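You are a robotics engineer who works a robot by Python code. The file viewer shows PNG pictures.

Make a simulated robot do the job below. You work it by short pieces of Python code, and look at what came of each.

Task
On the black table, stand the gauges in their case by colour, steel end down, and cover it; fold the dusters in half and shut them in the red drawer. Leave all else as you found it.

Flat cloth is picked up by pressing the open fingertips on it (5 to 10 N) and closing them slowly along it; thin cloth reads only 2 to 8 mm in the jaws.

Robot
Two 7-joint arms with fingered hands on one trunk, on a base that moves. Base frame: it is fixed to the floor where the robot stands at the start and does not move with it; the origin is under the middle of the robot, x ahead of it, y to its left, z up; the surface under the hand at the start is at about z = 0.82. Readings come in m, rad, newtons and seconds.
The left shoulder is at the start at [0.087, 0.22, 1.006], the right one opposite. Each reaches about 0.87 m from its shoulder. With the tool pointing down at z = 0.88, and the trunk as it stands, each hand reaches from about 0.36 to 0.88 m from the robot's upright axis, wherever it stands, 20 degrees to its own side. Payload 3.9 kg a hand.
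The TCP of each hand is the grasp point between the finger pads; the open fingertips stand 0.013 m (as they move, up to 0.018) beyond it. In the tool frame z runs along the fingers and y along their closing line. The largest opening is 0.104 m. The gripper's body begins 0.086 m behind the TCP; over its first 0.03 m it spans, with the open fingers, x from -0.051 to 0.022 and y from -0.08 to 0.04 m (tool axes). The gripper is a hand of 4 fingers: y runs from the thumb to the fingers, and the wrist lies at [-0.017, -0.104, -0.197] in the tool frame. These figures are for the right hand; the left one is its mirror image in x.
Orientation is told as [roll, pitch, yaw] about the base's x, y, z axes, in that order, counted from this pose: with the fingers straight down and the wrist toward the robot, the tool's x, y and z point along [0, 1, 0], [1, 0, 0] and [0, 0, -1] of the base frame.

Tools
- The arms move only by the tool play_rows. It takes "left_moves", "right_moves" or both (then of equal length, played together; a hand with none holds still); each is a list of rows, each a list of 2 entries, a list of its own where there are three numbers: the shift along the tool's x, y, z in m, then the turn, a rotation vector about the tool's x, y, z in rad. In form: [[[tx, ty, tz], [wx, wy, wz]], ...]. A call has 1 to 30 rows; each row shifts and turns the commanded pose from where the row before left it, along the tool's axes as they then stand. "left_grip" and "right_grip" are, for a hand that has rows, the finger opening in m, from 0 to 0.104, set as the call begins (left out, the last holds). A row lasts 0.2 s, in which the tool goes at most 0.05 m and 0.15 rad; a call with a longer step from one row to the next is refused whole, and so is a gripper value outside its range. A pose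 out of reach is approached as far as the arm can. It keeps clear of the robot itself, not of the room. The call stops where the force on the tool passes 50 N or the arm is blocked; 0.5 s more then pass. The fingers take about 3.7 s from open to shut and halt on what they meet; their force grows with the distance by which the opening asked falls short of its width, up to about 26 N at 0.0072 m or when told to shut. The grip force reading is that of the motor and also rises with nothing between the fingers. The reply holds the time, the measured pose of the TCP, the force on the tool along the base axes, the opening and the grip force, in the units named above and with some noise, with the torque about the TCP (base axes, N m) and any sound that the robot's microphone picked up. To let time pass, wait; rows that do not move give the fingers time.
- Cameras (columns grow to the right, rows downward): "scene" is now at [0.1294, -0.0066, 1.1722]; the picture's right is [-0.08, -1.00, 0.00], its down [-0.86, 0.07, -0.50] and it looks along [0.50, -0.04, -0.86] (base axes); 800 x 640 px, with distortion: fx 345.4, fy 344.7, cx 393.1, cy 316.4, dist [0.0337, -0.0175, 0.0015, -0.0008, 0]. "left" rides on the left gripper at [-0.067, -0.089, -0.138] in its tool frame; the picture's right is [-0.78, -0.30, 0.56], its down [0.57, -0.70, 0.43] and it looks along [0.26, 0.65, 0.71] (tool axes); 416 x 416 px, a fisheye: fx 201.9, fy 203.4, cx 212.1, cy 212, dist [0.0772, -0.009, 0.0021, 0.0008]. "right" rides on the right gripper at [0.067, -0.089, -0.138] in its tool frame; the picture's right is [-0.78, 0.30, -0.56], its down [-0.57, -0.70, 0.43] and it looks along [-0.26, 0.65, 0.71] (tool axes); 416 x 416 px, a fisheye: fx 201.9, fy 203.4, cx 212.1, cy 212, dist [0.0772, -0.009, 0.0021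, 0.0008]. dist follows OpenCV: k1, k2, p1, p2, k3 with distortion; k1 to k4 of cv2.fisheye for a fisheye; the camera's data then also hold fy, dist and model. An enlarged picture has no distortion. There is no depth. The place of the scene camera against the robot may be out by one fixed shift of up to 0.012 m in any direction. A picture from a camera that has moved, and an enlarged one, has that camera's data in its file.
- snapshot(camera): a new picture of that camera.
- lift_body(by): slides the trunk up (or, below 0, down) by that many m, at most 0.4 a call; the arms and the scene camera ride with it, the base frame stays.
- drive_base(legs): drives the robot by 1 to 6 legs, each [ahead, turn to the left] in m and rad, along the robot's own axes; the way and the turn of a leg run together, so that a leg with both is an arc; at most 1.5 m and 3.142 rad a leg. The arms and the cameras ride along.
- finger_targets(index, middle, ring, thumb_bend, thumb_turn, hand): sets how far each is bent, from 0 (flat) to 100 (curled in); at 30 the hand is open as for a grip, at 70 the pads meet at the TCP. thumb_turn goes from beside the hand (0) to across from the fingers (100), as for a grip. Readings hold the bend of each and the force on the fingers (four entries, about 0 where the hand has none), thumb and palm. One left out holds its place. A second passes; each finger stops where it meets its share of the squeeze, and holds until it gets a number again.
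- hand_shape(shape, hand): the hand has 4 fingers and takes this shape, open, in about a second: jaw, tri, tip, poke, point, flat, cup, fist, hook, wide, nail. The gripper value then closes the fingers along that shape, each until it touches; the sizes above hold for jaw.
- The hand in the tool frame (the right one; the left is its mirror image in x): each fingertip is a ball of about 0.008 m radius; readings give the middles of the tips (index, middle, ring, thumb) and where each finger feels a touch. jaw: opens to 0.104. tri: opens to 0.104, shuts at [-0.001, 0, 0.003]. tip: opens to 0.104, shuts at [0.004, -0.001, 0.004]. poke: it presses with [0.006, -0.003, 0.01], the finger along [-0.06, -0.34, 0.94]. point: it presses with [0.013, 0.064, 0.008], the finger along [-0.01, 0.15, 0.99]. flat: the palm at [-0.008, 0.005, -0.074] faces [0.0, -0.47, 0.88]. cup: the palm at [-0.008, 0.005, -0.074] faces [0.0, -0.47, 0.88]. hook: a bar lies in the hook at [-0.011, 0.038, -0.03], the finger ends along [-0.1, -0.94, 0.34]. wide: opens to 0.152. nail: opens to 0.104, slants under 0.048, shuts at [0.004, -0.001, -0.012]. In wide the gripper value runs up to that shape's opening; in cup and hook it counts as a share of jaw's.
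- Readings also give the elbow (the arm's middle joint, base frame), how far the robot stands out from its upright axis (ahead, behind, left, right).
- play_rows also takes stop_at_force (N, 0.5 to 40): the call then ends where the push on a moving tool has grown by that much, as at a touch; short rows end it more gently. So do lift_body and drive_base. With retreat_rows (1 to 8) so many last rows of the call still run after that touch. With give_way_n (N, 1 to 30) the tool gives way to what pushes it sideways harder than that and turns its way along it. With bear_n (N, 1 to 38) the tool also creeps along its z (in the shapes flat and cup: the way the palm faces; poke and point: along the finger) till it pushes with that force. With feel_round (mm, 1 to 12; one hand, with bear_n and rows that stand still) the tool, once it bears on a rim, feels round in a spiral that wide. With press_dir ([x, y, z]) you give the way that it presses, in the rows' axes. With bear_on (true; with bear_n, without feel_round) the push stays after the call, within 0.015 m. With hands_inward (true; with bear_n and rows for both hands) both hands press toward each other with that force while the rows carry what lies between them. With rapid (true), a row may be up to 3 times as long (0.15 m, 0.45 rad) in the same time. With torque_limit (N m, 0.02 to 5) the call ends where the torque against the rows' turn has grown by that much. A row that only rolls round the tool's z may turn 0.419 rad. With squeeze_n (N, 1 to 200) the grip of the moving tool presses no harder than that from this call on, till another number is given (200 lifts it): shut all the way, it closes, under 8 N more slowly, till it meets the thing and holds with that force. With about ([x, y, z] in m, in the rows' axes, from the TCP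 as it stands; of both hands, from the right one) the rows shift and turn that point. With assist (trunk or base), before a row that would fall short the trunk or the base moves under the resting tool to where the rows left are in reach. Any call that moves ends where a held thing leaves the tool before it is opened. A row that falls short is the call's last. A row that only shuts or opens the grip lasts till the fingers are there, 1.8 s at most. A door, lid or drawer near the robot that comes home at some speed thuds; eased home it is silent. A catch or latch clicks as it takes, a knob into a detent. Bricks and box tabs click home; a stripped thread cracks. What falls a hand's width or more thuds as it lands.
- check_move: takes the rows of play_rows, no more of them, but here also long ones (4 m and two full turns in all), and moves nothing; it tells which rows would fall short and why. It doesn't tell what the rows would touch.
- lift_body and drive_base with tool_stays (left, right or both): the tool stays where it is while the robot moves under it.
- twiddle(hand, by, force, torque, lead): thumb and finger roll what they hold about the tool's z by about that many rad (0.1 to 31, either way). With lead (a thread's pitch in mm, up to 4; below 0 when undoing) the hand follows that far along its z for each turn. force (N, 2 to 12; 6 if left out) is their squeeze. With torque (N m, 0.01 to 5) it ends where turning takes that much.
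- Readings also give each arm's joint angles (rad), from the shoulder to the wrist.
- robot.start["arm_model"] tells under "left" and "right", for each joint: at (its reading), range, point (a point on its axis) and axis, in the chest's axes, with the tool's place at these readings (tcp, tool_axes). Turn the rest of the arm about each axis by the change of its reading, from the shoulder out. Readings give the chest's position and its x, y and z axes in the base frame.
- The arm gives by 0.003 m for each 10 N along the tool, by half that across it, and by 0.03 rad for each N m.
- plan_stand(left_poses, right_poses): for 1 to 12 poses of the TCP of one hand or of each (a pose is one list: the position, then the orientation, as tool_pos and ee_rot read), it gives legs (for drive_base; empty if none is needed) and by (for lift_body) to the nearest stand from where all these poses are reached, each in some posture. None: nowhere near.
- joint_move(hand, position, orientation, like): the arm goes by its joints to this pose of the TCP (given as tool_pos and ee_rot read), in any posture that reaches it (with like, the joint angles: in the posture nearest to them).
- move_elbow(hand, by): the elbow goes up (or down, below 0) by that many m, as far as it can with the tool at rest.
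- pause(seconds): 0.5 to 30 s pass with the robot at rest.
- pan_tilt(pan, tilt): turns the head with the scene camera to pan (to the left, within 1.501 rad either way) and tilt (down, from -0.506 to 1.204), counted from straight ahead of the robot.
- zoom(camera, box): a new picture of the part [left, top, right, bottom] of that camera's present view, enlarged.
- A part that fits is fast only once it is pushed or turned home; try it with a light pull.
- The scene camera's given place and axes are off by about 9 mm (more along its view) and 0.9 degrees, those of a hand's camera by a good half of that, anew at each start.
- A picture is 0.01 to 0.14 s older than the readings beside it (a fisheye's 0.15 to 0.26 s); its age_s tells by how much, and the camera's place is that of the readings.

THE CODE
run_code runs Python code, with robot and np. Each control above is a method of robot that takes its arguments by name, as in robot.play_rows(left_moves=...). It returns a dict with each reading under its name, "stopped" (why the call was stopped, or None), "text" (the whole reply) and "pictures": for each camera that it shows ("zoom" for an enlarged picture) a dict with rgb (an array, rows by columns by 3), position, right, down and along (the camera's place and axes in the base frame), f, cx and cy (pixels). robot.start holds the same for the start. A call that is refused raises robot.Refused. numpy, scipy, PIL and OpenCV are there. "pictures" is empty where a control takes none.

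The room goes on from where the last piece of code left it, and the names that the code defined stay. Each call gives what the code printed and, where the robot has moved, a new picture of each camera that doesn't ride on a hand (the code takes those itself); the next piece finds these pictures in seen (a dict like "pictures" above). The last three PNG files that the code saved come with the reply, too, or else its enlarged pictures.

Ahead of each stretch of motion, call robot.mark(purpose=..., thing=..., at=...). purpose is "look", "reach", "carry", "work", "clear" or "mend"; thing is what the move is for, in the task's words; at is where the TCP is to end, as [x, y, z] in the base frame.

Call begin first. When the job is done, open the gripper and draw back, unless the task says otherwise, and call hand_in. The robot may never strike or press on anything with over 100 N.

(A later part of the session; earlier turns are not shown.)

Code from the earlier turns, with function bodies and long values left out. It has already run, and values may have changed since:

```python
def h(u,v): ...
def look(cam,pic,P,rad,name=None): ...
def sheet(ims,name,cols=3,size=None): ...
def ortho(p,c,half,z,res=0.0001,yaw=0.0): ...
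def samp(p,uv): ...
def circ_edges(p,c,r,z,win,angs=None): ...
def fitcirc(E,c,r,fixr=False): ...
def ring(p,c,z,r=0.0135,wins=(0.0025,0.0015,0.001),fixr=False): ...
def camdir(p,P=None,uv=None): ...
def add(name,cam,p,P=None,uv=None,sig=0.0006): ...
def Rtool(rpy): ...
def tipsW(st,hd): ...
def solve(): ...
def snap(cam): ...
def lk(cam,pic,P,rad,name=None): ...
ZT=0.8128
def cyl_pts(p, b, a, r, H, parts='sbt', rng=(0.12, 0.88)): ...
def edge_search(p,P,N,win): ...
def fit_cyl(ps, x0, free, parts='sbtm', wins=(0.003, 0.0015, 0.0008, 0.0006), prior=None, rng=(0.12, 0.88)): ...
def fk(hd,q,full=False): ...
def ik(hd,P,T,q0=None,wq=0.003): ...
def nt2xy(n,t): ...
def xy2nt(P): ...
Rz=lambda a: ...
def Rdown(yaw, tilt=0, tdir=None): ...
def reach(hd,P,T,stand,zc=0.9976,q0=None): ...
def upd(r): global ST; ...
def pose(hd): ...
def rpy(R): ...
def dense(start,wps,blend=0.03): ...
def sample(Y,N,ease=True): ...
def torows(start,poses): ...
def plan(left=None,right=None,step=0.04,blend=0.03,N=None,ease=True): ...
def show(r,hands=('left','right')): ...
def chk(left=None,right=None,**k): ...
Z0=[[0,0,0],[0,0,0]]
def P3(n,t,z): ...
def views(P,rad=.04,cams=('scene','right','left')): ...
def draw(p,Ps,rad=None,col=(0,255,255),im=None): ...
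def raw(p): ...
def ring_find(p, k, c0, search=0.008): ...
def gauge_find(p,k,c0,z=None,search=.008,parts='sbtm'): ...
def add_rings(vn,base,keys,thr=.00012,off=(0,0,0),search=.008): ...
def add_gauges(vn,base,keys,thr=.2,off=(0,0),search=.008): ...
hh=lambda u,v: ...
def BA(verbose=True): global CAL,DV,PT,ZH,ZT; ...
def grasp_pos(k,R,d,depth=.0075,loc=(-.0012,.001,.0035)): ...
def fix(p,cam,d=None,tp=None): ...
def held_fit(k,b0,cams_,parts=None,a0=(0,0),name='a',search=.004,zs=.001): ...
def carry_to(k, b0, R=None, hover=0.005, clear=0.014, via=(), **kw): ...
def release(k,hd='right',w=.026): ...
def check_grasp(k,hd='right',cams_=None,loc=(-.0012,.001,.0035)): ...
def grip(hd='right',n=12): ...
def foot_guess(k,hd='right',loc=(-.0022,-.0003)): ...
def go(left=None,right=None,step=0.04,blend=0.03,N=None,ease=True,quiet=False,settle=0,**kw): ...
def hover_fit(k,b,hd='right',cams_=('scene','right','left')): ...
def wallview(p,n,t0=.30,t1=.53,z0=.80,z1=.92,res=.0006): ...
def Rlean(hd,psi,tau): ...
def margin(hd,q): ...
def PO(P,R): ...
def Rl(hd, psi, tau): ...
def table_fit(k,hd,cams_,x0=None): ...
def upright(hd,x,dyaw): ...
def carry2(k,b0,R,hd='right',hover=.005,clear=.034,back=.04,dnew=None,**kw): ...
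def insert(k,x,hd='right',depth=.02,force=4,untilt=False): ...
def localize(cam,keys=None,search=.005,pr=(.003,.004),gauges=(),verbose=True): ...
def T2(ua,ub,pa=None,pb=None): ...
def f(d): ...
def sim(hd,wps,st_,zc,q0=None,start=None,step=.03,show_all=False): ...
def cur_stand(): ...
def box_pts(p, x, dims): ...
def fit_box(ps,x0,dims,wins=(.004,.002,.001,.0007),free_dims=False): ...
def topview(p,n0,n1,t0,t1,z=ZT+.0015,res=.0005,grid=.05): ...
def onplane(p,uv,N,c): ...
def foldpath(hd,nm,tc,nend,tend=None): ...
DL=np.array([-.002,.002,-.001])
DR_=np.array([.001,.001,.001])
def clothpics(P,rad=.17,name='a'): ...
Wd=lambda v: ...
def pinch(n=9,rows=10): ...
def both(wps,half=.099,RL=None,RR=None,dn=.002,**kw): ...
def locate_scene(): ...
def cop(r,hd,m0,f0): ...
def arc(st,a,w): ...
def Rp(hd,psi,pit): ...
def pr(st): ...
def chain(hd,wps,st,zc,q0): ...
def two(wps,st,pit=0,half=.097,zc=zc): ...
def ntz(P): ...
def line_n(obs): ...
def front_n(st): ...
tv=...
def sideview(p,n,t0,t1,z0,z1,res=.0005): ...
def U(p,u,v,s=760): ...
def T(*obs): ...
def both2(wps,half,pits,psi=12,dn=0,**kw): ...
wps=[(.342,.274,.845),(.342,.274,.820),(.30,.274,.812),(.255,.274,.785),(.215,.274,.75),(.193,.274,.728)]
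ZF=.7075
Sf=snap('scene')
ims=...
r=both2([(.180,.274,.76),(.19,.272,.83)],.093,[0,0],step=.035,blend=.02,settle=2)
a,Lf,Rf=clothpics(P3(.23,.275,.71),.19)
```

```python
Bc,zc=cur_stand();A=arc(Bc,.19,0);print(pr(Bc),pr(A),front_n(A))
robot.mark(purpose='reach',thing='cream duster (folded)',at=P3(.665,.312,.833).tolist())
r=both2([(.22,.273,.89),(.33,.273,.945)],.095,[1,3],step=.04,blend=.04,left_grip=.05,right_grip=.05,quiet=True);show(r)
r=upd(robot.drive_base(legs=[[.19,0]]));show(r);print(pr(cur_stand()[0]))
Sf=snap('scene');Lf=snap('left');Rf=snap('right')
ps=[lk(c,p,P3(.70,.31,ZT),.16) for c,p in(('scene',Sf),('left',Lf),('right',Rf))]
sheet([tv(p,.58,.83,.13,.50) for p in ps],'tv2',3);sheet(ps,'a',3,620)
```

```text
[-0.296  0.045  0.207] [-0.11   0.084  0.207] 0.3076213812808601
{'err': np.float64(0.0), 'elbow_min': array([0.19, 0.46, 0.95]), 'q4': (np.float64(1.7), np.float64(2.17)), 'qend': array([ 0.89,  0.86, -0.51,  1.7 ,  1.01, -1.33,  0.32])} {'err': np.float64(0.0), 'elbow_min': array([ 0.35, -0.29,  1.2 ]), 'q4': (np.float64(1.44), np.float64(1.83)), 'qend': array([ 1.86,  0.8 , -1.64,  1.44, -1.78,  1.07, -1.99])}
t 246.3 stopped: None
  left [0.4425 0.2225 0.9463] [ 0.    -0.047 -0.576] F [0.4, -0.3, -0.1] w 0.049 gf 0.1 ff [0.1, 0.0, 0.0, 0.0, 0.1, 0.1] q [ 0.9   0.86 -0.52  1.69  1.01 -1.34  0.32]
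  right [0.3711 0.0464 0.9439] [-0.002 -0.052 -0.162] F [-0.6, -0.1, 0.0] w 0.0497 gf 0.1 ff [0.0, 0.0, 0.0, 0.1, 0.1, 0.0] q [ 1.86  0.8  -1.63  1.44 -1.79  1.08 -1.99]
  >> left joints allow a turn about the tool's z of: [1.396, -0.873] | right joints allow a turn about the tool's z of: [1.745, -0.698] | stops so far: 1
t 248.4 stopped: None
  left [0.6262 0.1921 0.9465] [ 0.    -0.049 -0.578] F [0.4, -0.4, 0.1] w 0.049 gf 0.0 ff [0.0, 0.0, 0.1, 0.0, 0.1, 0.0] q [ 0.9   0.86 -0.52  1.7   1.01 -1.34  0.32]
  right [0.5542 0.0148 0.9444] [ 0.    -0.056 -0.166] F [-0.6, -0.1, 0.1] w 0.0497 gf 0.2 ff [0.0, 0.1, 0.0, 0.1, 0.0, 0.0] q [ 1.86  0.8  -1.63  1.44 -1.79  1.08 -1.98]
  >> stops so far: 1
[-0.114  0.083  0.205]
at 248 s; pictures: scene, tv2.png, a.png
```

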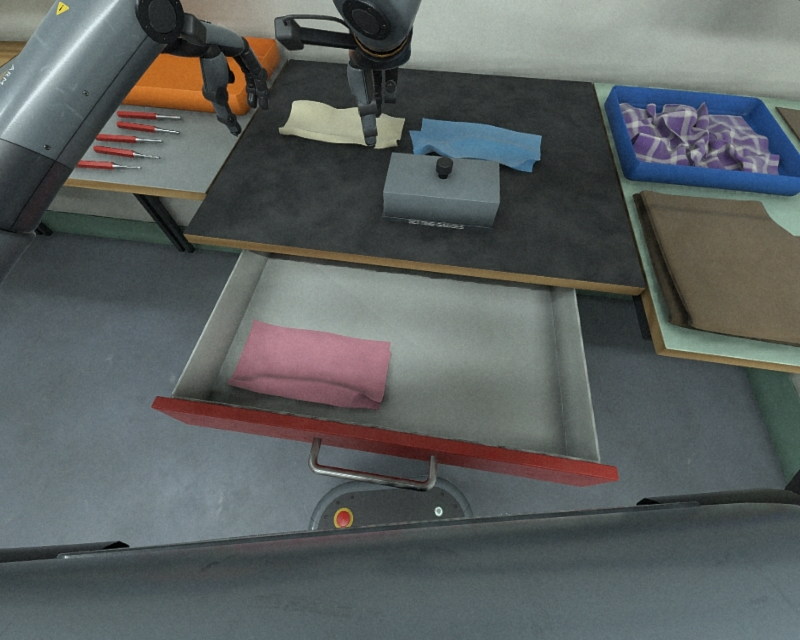

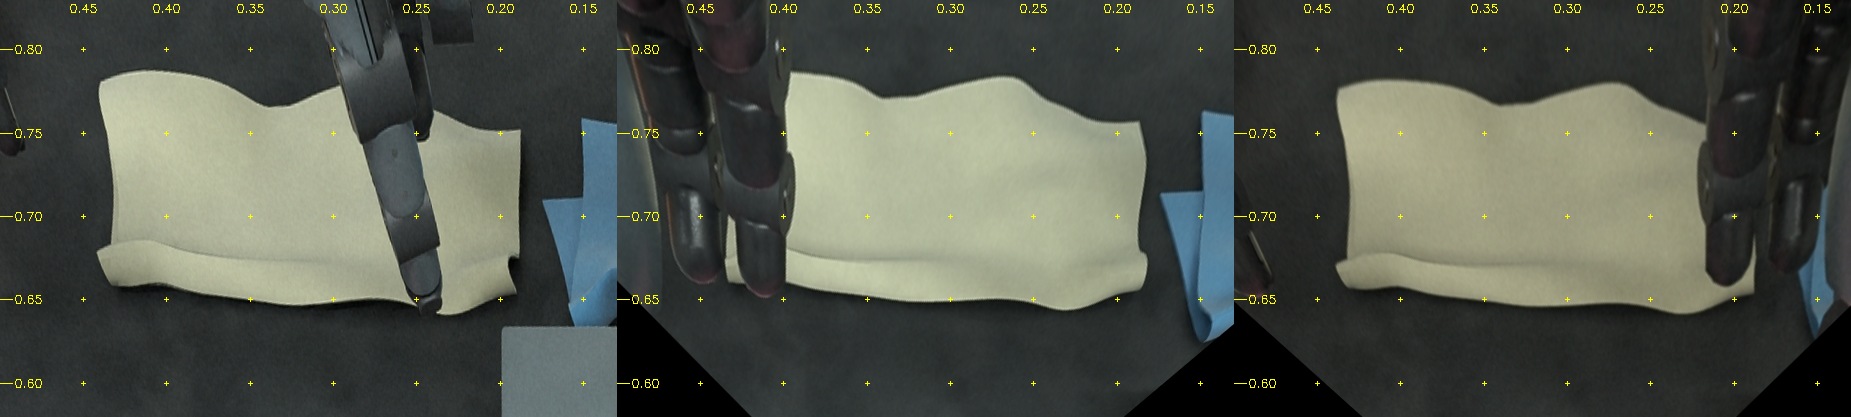

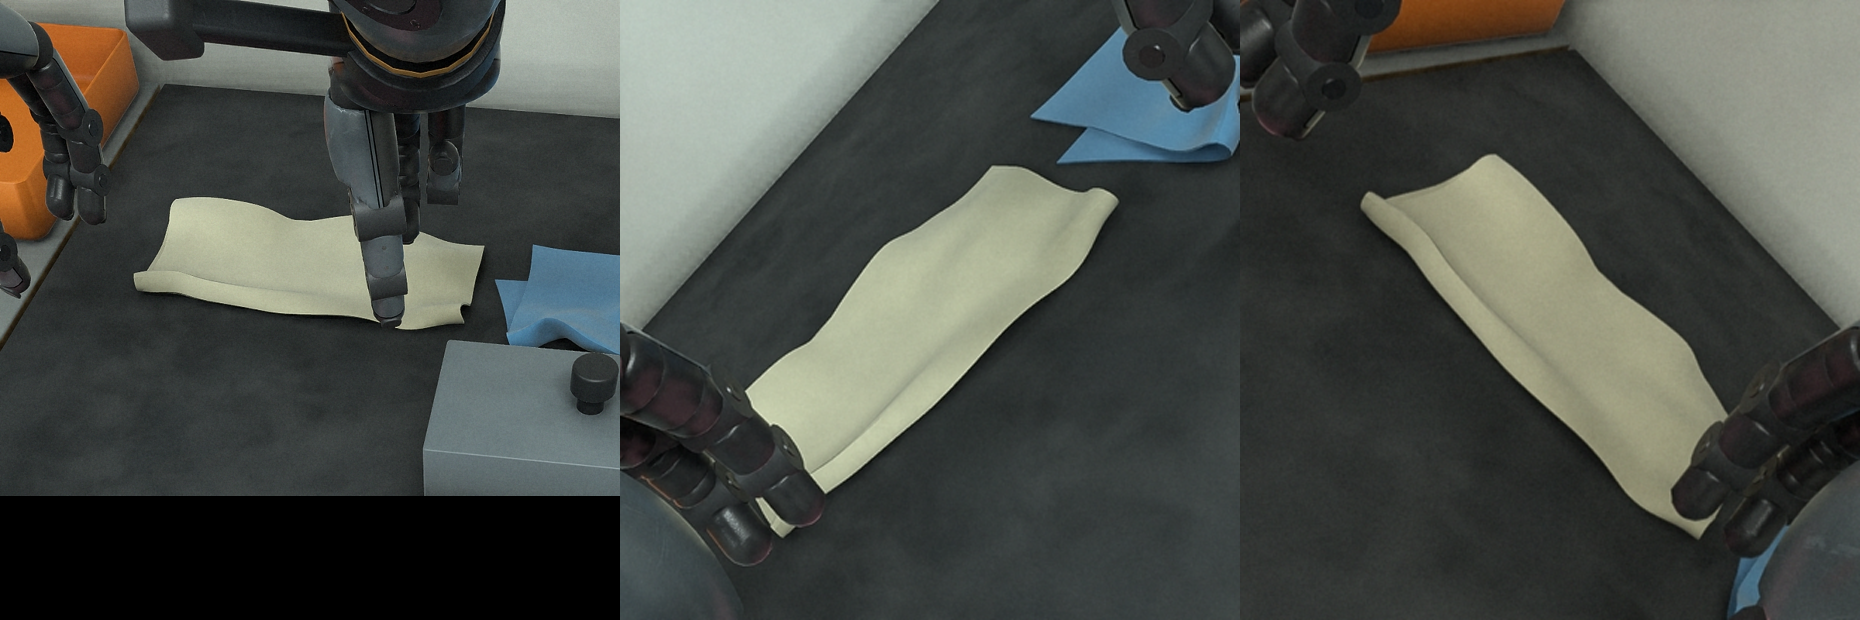

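```python
RL4,RR4=Rp('left',12,4),Rp('right',12,4)
gl=P3(.667,.405,.838)-DL;gr=P3(.657,.218,.836)-DR_
wl=[(gl+P3(-.01,0,.06),RL4),(gl,RL4)];wr=[(gr+P3(-.01,0,.075),RR4),(gr,RR4)]
RW,PS=plan(wl,wr,step=.035,blend=.04);t_=robot.check_move(left_moves=RW['left'],right_moves=RW['right'])['text'];print(t_)
if t_.startswith('every row'):
    r=go(left=wl,right=wr,step=.035,blend=.04,left_grip=.042,right_grip=.042,settle=2)
    M0={hd:(np.array(r[hd+'_moment']),np.array(r[hd+'_wrist_force'])) for hd in('left','right')}
    a,Lf,Rf=clothpics(P3(.70,.31,ZT),.17)
    sheet([tv(p,.58,.83,.13,.50) for p in (a,Lf,Rf)],'tv2',3)
```

```text
every row is in reach
left fingertips at the last pose, as now bent (base frame): [[0.792, 0.111, 0.837], [0.804, 0.128, 0.837], [0.778, 0.168, 0.892], [0.742, 0.155, 0.833]]
right fingertips at the last pose, as now bent (base frame): [[0.725, -0.029, 0.833], [0.722, -0.049, 0.833], [0.676, -0.061, 0.888], [0.657, -0.028, 0.829]]
t 250.8 stopped: None
  left [0.7698 0.1365 0.8391] [-0.002 -0.068 -0.576] F [0.4, -0.5, 0.0] w 0.041 gf 0.0 ff [0.0, 0.1, 0.0, 0.1, 0.0, 0.0] q [ 1.42  0.34 -1.01  0.34  1.44 -0.83 -0.23]
  right [ 0.691  -0.0336  0.8338] [-0.002 -0.065 -0.157] F [-0.1, -0.1, 0.2] w 0.041 gf 0.1 ff [0.0, 0.1, 0.0, 0.0, 0.1, 0.1] q [ 1.57  0.42 -1.59  0.62 -1.72  0.81 -2.46]
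  >> left joints allow a turn about the tool's z of: [0.0, -0.175] | right joints allow a turn about the tool's z of: [0.524, -0.175] | stops so far: 1
at 251 s; pictures: scene, a.png, tv2.png
```

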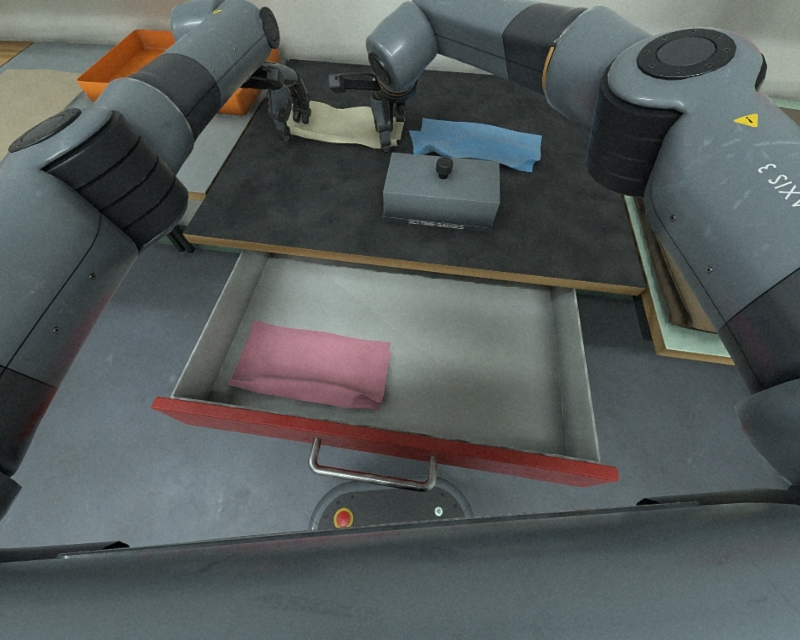

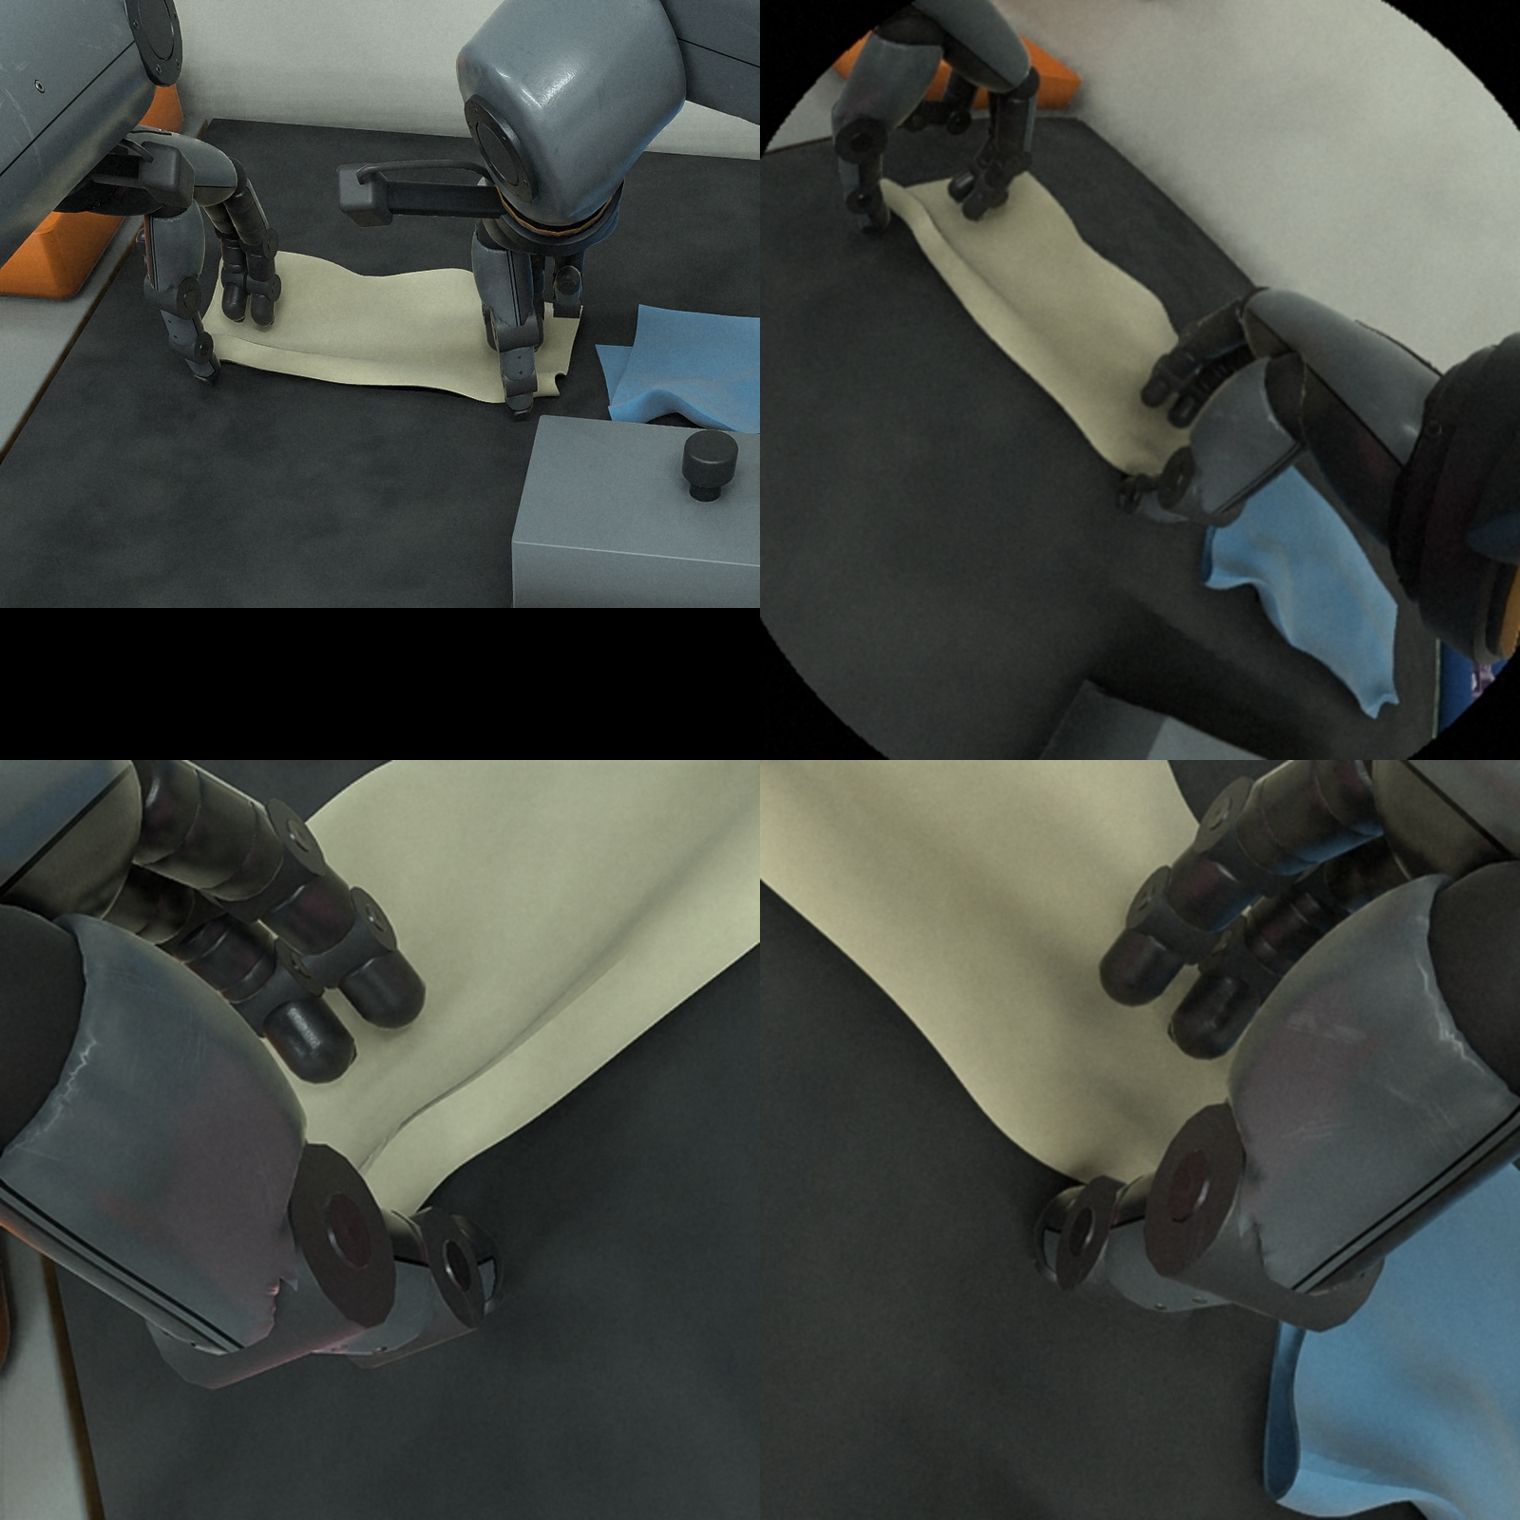

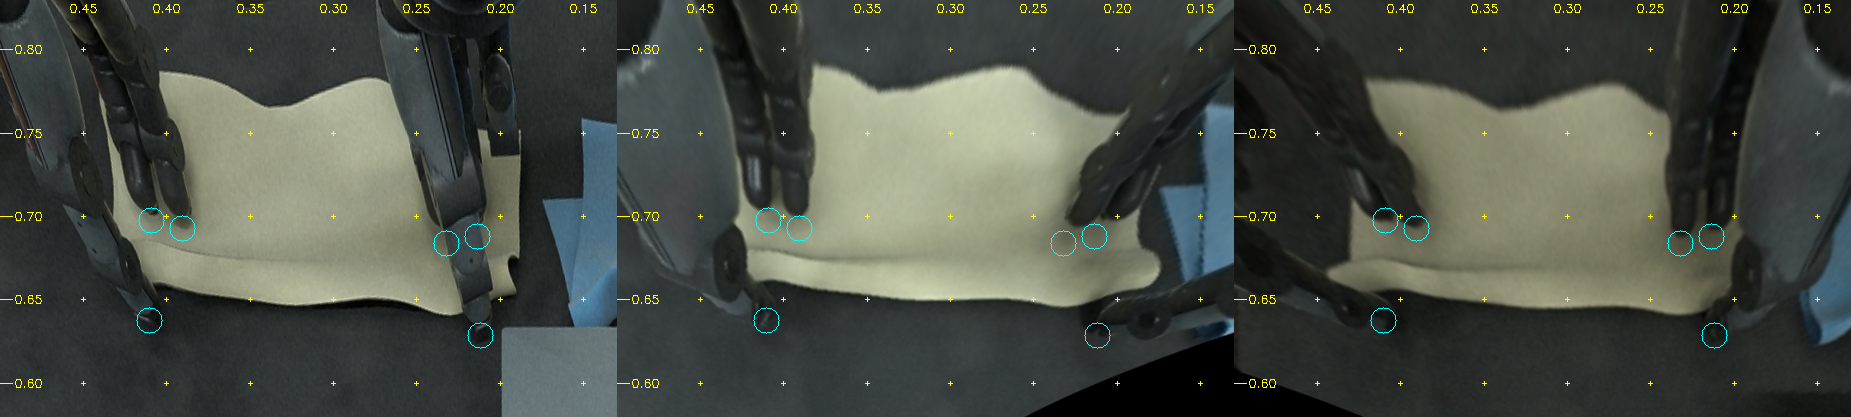

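```python
r=upd(robot.play_rows(left_moves=[Z0]*4,right_moves=[Z0]*4,bear_n=5));show(r)
r=upd(robot.play_rows(left_moves=[Z0]*7,right_moves=[Z0]*7,bear_n=5,left_grip=0.,right_grip=0.,squeeze_n=20));show(r);print(r['left_fingertips'],r['right_fingertips'])
a,Lf,Rf=clothpics(P3(.70,.31,ZT),.17)
```

```text
t 252.1 stopped: None
  left [0.7684 0.1375 0.8364] [ 0.001 -0.066 -0.576] F [1.7, 0.3, 4.1] w 0.0418 gf 0.1 ff [0.0, 0.0, 0.0, 0.1, 4.1, 0.0] q [ 1.41  0.35 -1.03  0.36  1.45 -0.82 -0.22]
  right [ 0.6906 -0.0337  0.8297] [ 0.    -0.063 -0.157] F [-0.7, -0.7, 4.8] w 0.0418 gf 0.1 ff [0.0, 0.0, 0.0, 0.0, 4.5, 0.1] q [ 1.56  0.41 -1.59  0.61 -1.72  0.8  -2.47]
  >> left joints allow a turn about the tool's z of: [0.0, -0.175] | right joints allow a turn about the tool's z of: [0.524, -0.175] | stops so far: 1
t 255.8 stopped: None
  left [0.7679 0.1367 0.8364] [ 0.    -0.068 -0.574] F [-1.2, -0.5, 5.1] w 0.0 gf 19.7 ff [0.1, 0.0, 0.1, 0.0, 4.3, 0.0] q [ 1.44  0.36 -1.18  0.35  1.6  -0.8  -0.22]
  right [ 0.6903 -0.0328  0.8295] [ 0.    -0.07  -0.156] F [0.1, 0.3, 5.0] w 0.0 gf 20.1 ff [0.0, 0.1, 0.0, 0.0, 0.6, 0.0] q [ 1.56  0.41 -1.59  0.62 -1.72  0.8  -2.46]
  >> left joints allow a turn about the tool's z of: [0.0, -0.175] | right joints allow a turn about the tool's z of: [0.524, -0.175] | stops so far: 1
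[[-0.0072, 0.0021, 0.0046], [0.0108, 0.0009, 0.0037], [0.0304, -0.0057, -0.0643], [0.0006, -0.0117, 0.0036]] [[0.0074, 0.0021, 0.0042], [-0.0109, 0.0012, 0.0039], [-0.0303, -0.005, -0.0645], [-0.0008, -0.0128, 0.0027]]
at 256 s; pictures: scene, a.png
```

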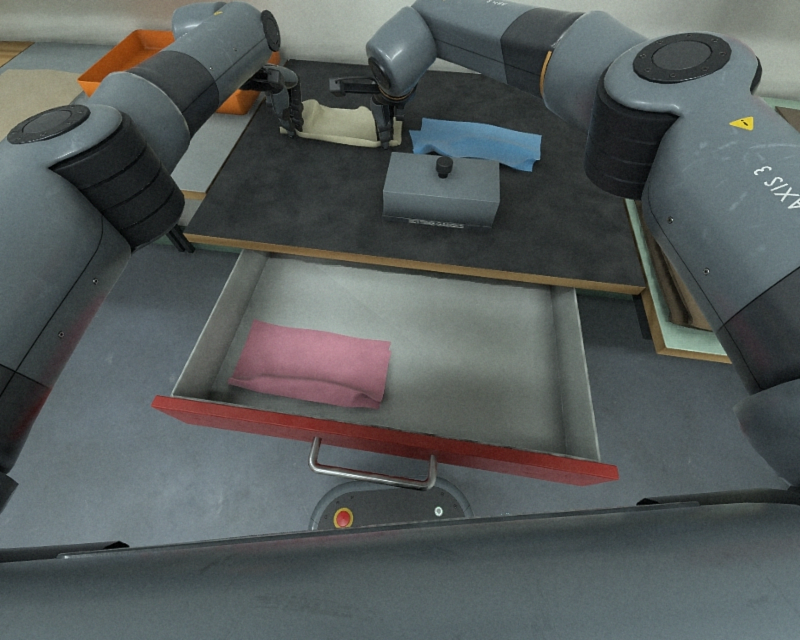

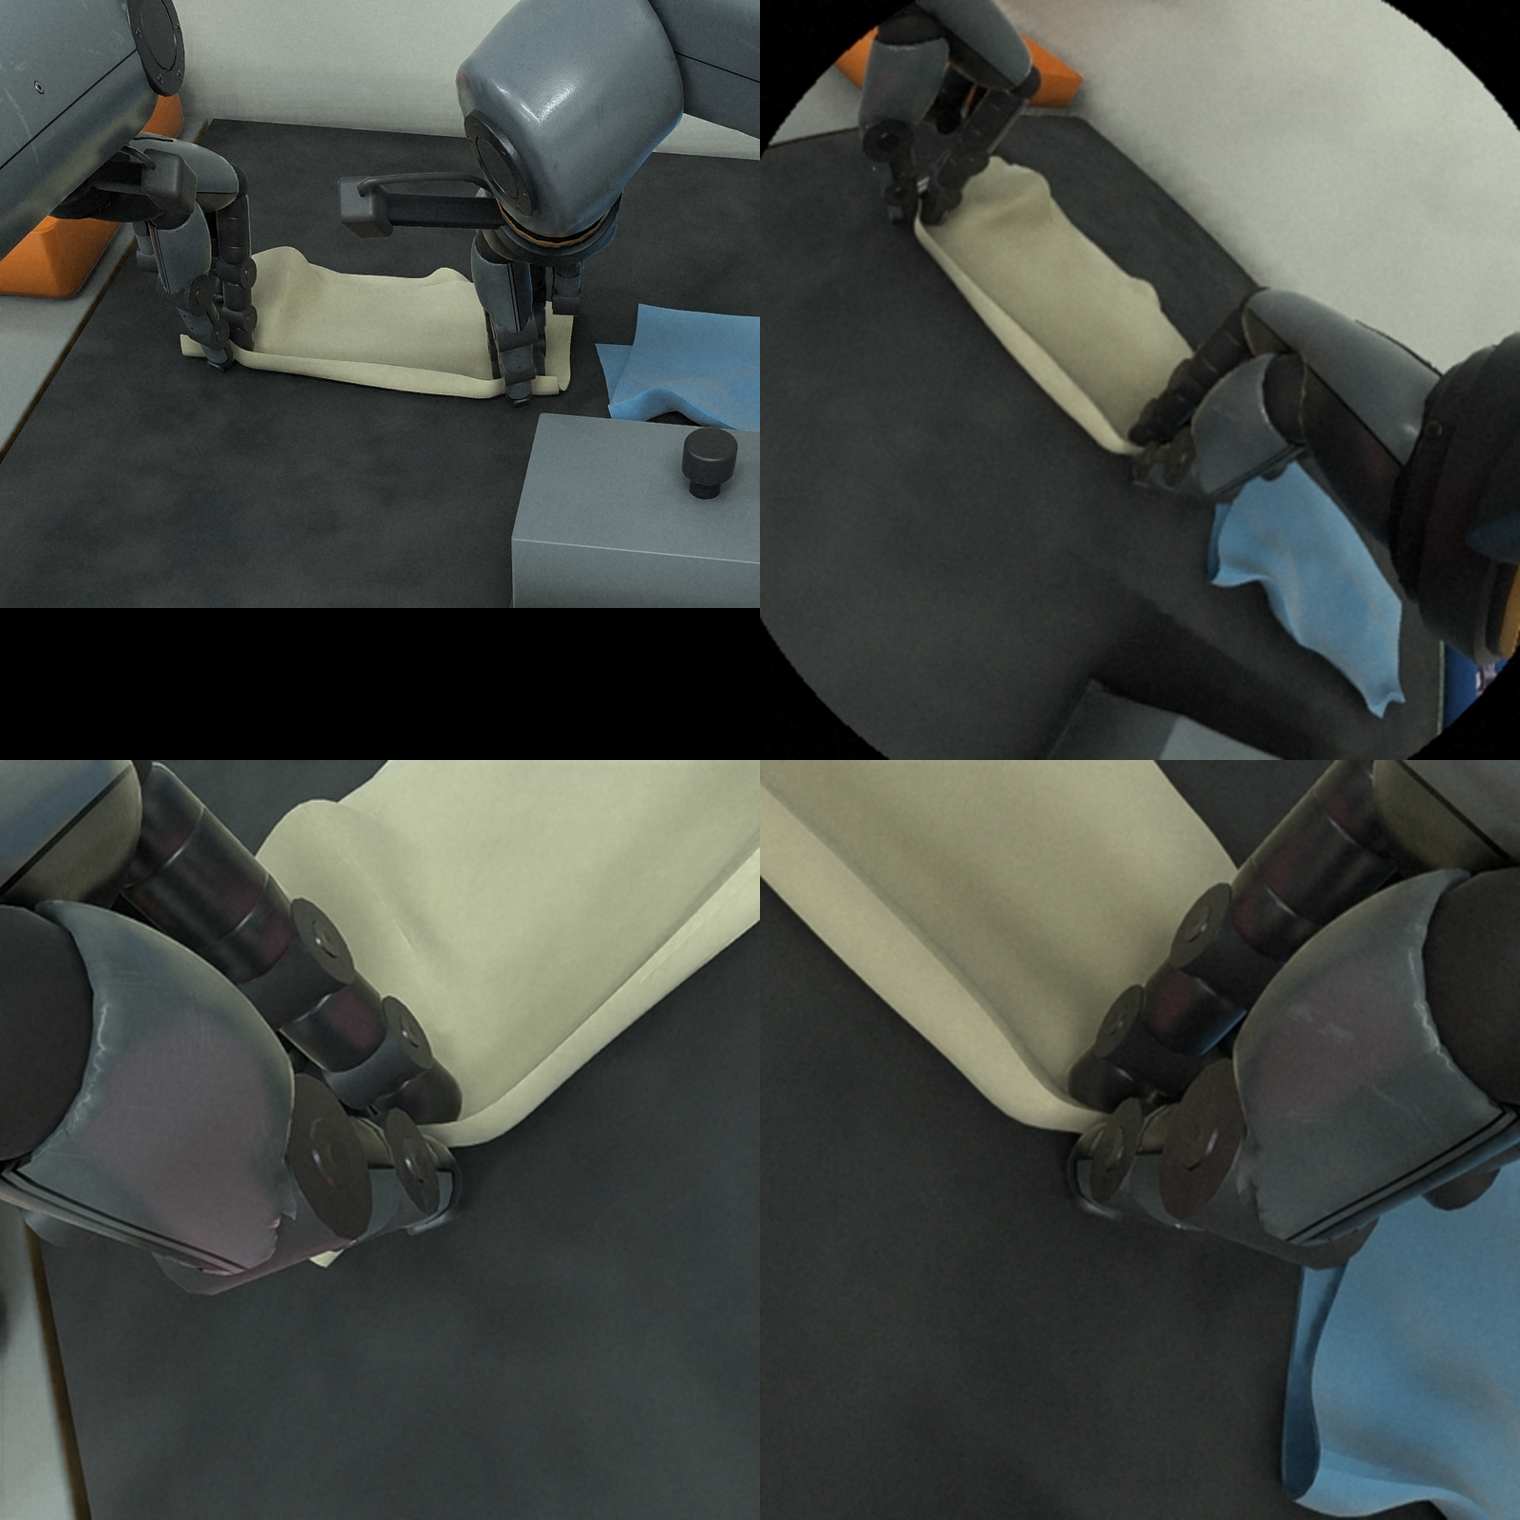

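```python
robot.mark(purpose='carry',thing='cream duster',at=P3(.215,.274,.735).tolist())
print(ntz(pose('left')[0]+DL).round(4),ntz(pose('right')[0]+DR_).round(4))
r=both2([(.658,.313,.88),(.645,.313,.97),(.60,.313,1.025),(.53,.313,1.035)],.0915,[4,4,3,3],dn=.004,step=.03,blend=.04,settle=3)
a,Lf,Rf=clothpics(P3(.53,.313,.97),.17)
```

```text
[0.6651 0.4043 0.8354] [0.6567 0.2184 0.8305]
{'err': np.float64(0.0002), 'elbow_min': array([0.38, 0.26, 1.07]), 'q4': (np.float64(0.61), np.float64(1.56)), 'qend': array([ 1.51,  1.15, -1.16,  1.56,  1.51, -1.08,  0.39])} {'err': np.float64(0.0), 'elbow_min': array([ 0.38, -0.22,  1.11]), 'q4': (np.float64(0.63), np.float64(1.27)), 'qend': array([ 1.92,  0.78, -1.53,  1.27, -1.68,  1.19, -2.19])}
t 258.9 stopped: None
  left [0.6472 0.1843 1.0317] [ 0.002 -0.054 -0.574] F [0.3, -0.9, -0.1] w 0.0 gf 19.9 ff [0.1, 0.0, 0.1, 0.1, 0.1, 0.1] q [ 1.5   1.15 -1.16  1.58  1.49 -1.07  0.4 ]
  right [0.5744 0.0149 1.03  ] [ 0.    -0.049 -0.161] F [0.2, 0.4, 0.1] w 0.0 gf 19.3 ff [0.0, 0.0, 0.1, 0.0, 0.1, 0.1] q [ 1.92  0.78 -1.53  1.28 -1.68  1.19 -2.18]
  >> left joints allow a turn about the tool's z of: [1.047, -0.873] | right joints allow a turn about the tool's z of: [1.396, -0.524] | stops so far: 1
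at 260 s; pictures: scene, a.png
```

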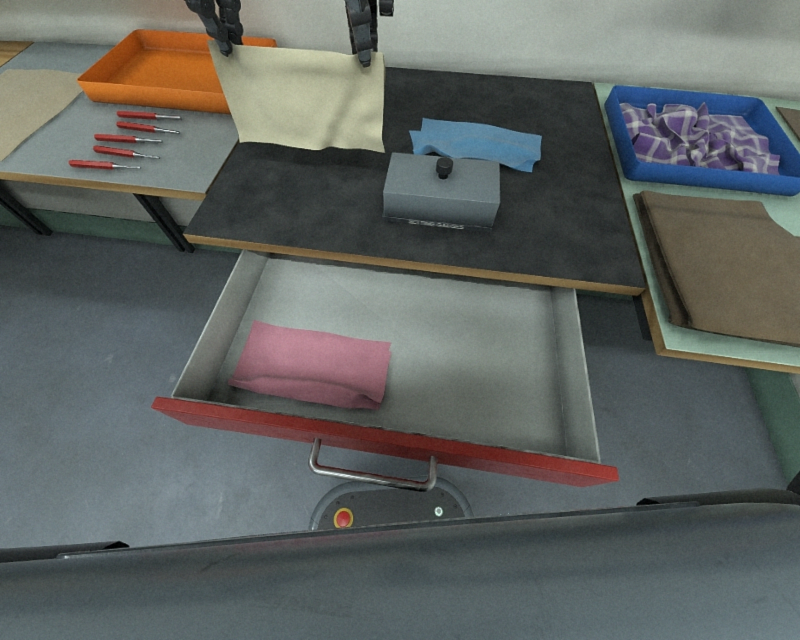

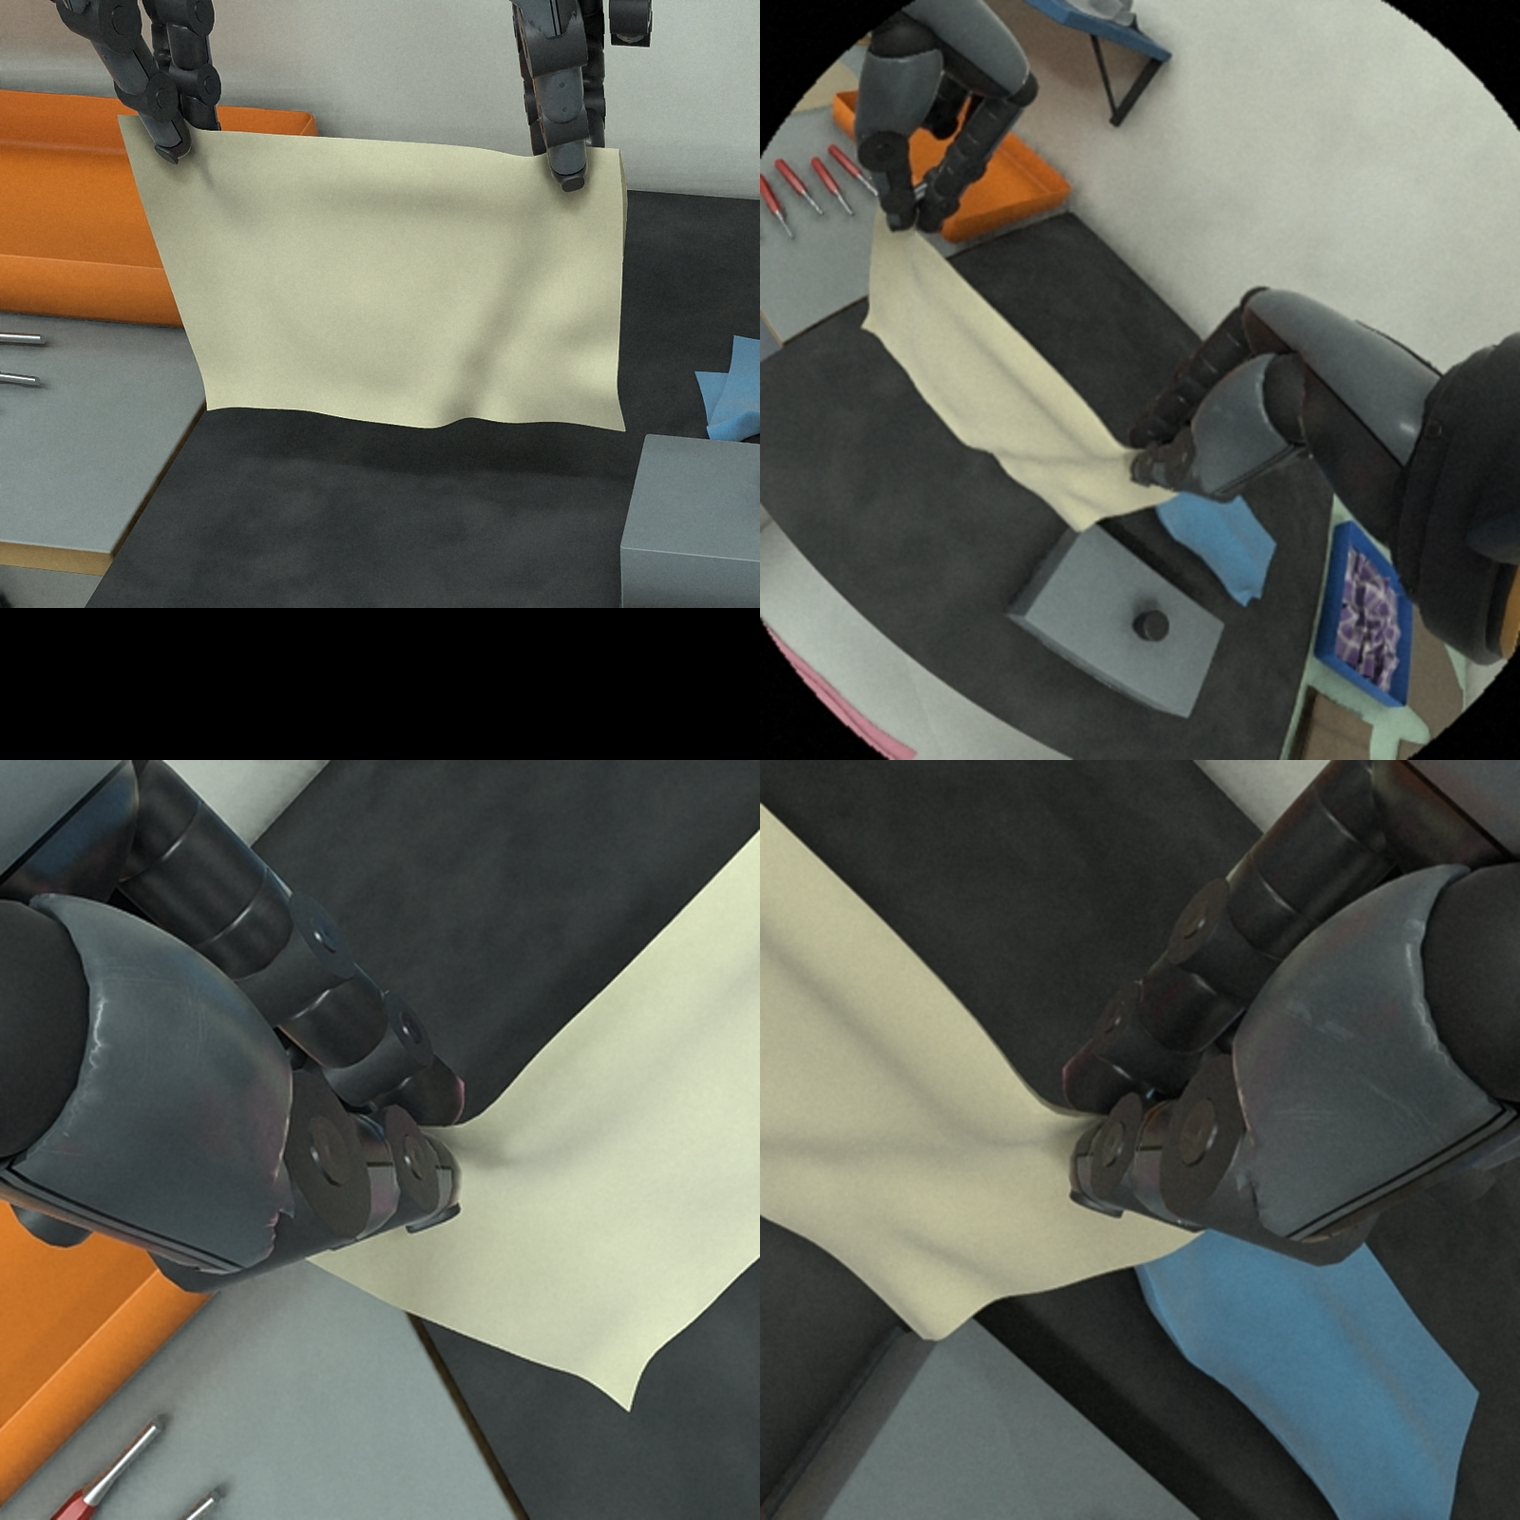

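```python
b_=lk('left',Lf,pose('left')[0],.07);c_=lk('right',Rf,pose('right')[0],.07)
print('near left',T(U(a,207,410),U(b_,629,1411-760),U(Rf,862-760,327)))
print('near right',T(U(a,625,431),U(c_,932-760,1340-760),U(Rf,1082-760,532)))
print('top left',ntz(onplane(*U(a,119,116),P3(.527,0,0),P3(1,0,0))) if False else '')
ims=[sideview(a,.524,.15,.48,.84,1.06,.0005)]
Sf=snap('scene');z1=lk('scene',Sf,P3(.53,.195,.97),.08)
sheet(ims+[z1],'z',2)
```

```text
near left (array([0.52 , 0.438, 0.889]), [0.0027, 0.0023, 0.0039])
near right (array([0.529, 0.193, 0.896]), [0.0032, 0.0012, 0.0022])
top left
at 261 s; pictures: z.png
```

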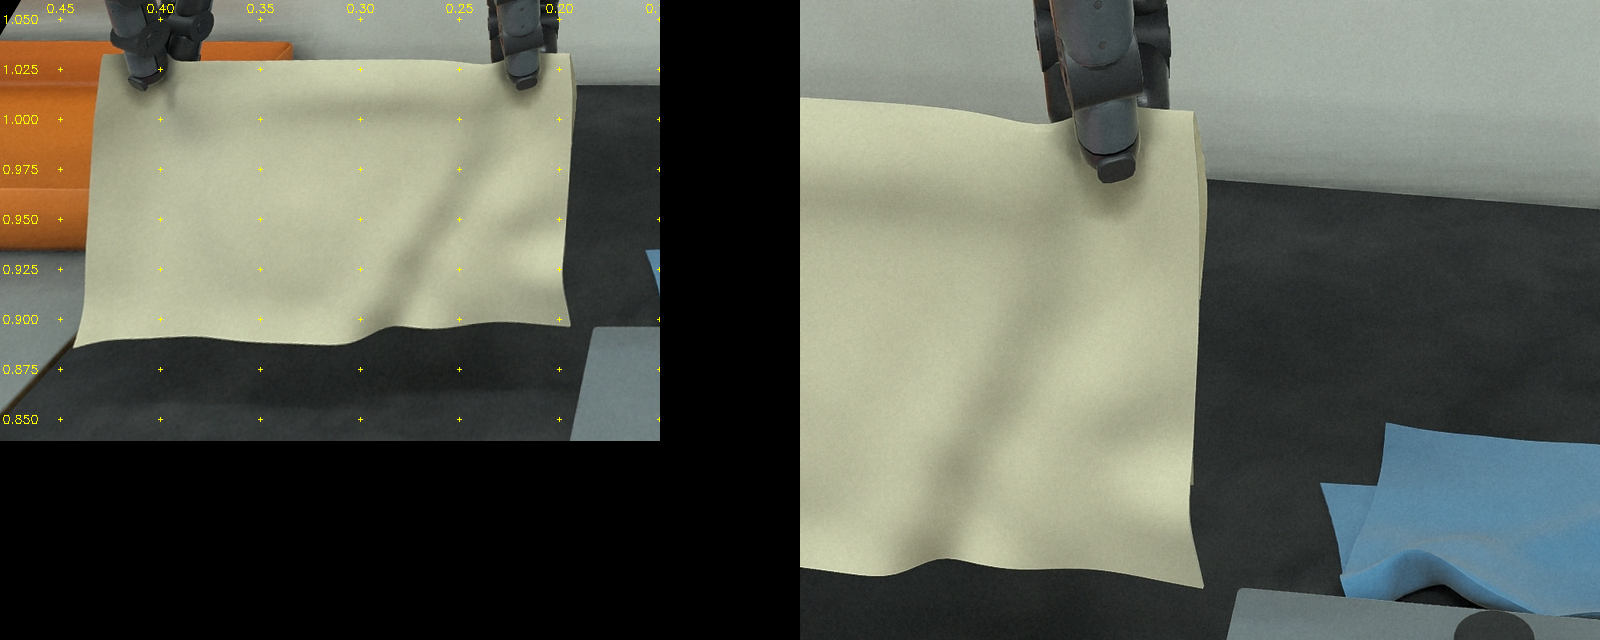

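```python
r=upd(robot.drive_base(legs=[[-.19,0]]));show(r);print(pr(cur_stand()[0]))
print(ntz(pose('left')[0]+DL).round(4),ntz(pose('right')[0]+DR_).round(4))
r=both2([(.342,.274,.95),(.35,.274,.88)],.0915,[3,3],dn=.0,step=.03,blend=.04,settle=3)
a,Lf,Rf=clothpics(P3(.33,.275,.80),.19)
```

```text
t 263.0 stopped: None
  left [0.461  0.2143 1.0334] [ 0.002 -0.056 -0.574] F [0.4, -0.6, 0.2] w 0.0 gf 19.7 ff [0.0, 0.0, 0.1, 0.0, 0.1, 0.1] q [ 1.5   1.15 -1.16  1.58  1.49 -1.07  0.4 ]
  right [0.3881 0.0457 1.0316] [ 0.    -0.051 -0.161] F [-0.3, 0.5, -0.1] w 0.0 gf 20.1 ff [0.1, 0.1, 0.0, 0.1, 0.0, 0.0] q [ 1.92  0.78 -1.53  1.27 -1.68  1.19 -2.18]
  >> stops so far: 1
[-0.298  0.045  0.204]
[0.3508 0.3666 1.0324] [0.3464 0.1832 1.0326]
{'err': np.float64(0.0), 'elbow_min': array([0.3 , 0.42, 1.09]), 'q4': (np.float64(1.62), np.float64(1.68)), 'qend': array([ 1.27,  1.12, -1.27,  1.65,  1.26, -0.81,  0.51])} {'err': np.float64(0.0), 'elbow_min': array([ 0.36, -0.29,  1.17]), 'q4': (np.float64(1.32), np.float64(1.37)), 'qend': array([ 1.74,  0.71, -1.65,  1.34, -1.88,  0.99, -1.97])}
t 265.3 stopped: None
  left [0.461  0.2136 0.8796] [ 0.004 -0.054 -0.576] F [0.4, -0.5, 0.0] w 0.0 gf 19.8 ff [0.0, 0.0, 0.0, 0.0, 0.1, 0.0] q [ 1.26  1.12 -1.26  1.65  1.24 -0.81  0.52]
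  right [0.392  0.044  0.8783] [ 0.003 -0.047 -0.159] F [-0.2, 0.2, -0.1] w 0.0 gf 20.1 ff [0.0, 0.0, 0.0, 0.1, 0.1, 0.0] q [ 1.74  0.71 -1.64  1.34 -1.89  0.99 -1.97]
  >> left joints allow a turn about the tool's z of: [1.222, -0.873] | right joints allow a turn about the tool's z of: [1.571, -0.524] | stops so far: 1
at 266 s; pictures: scene, a.png
```

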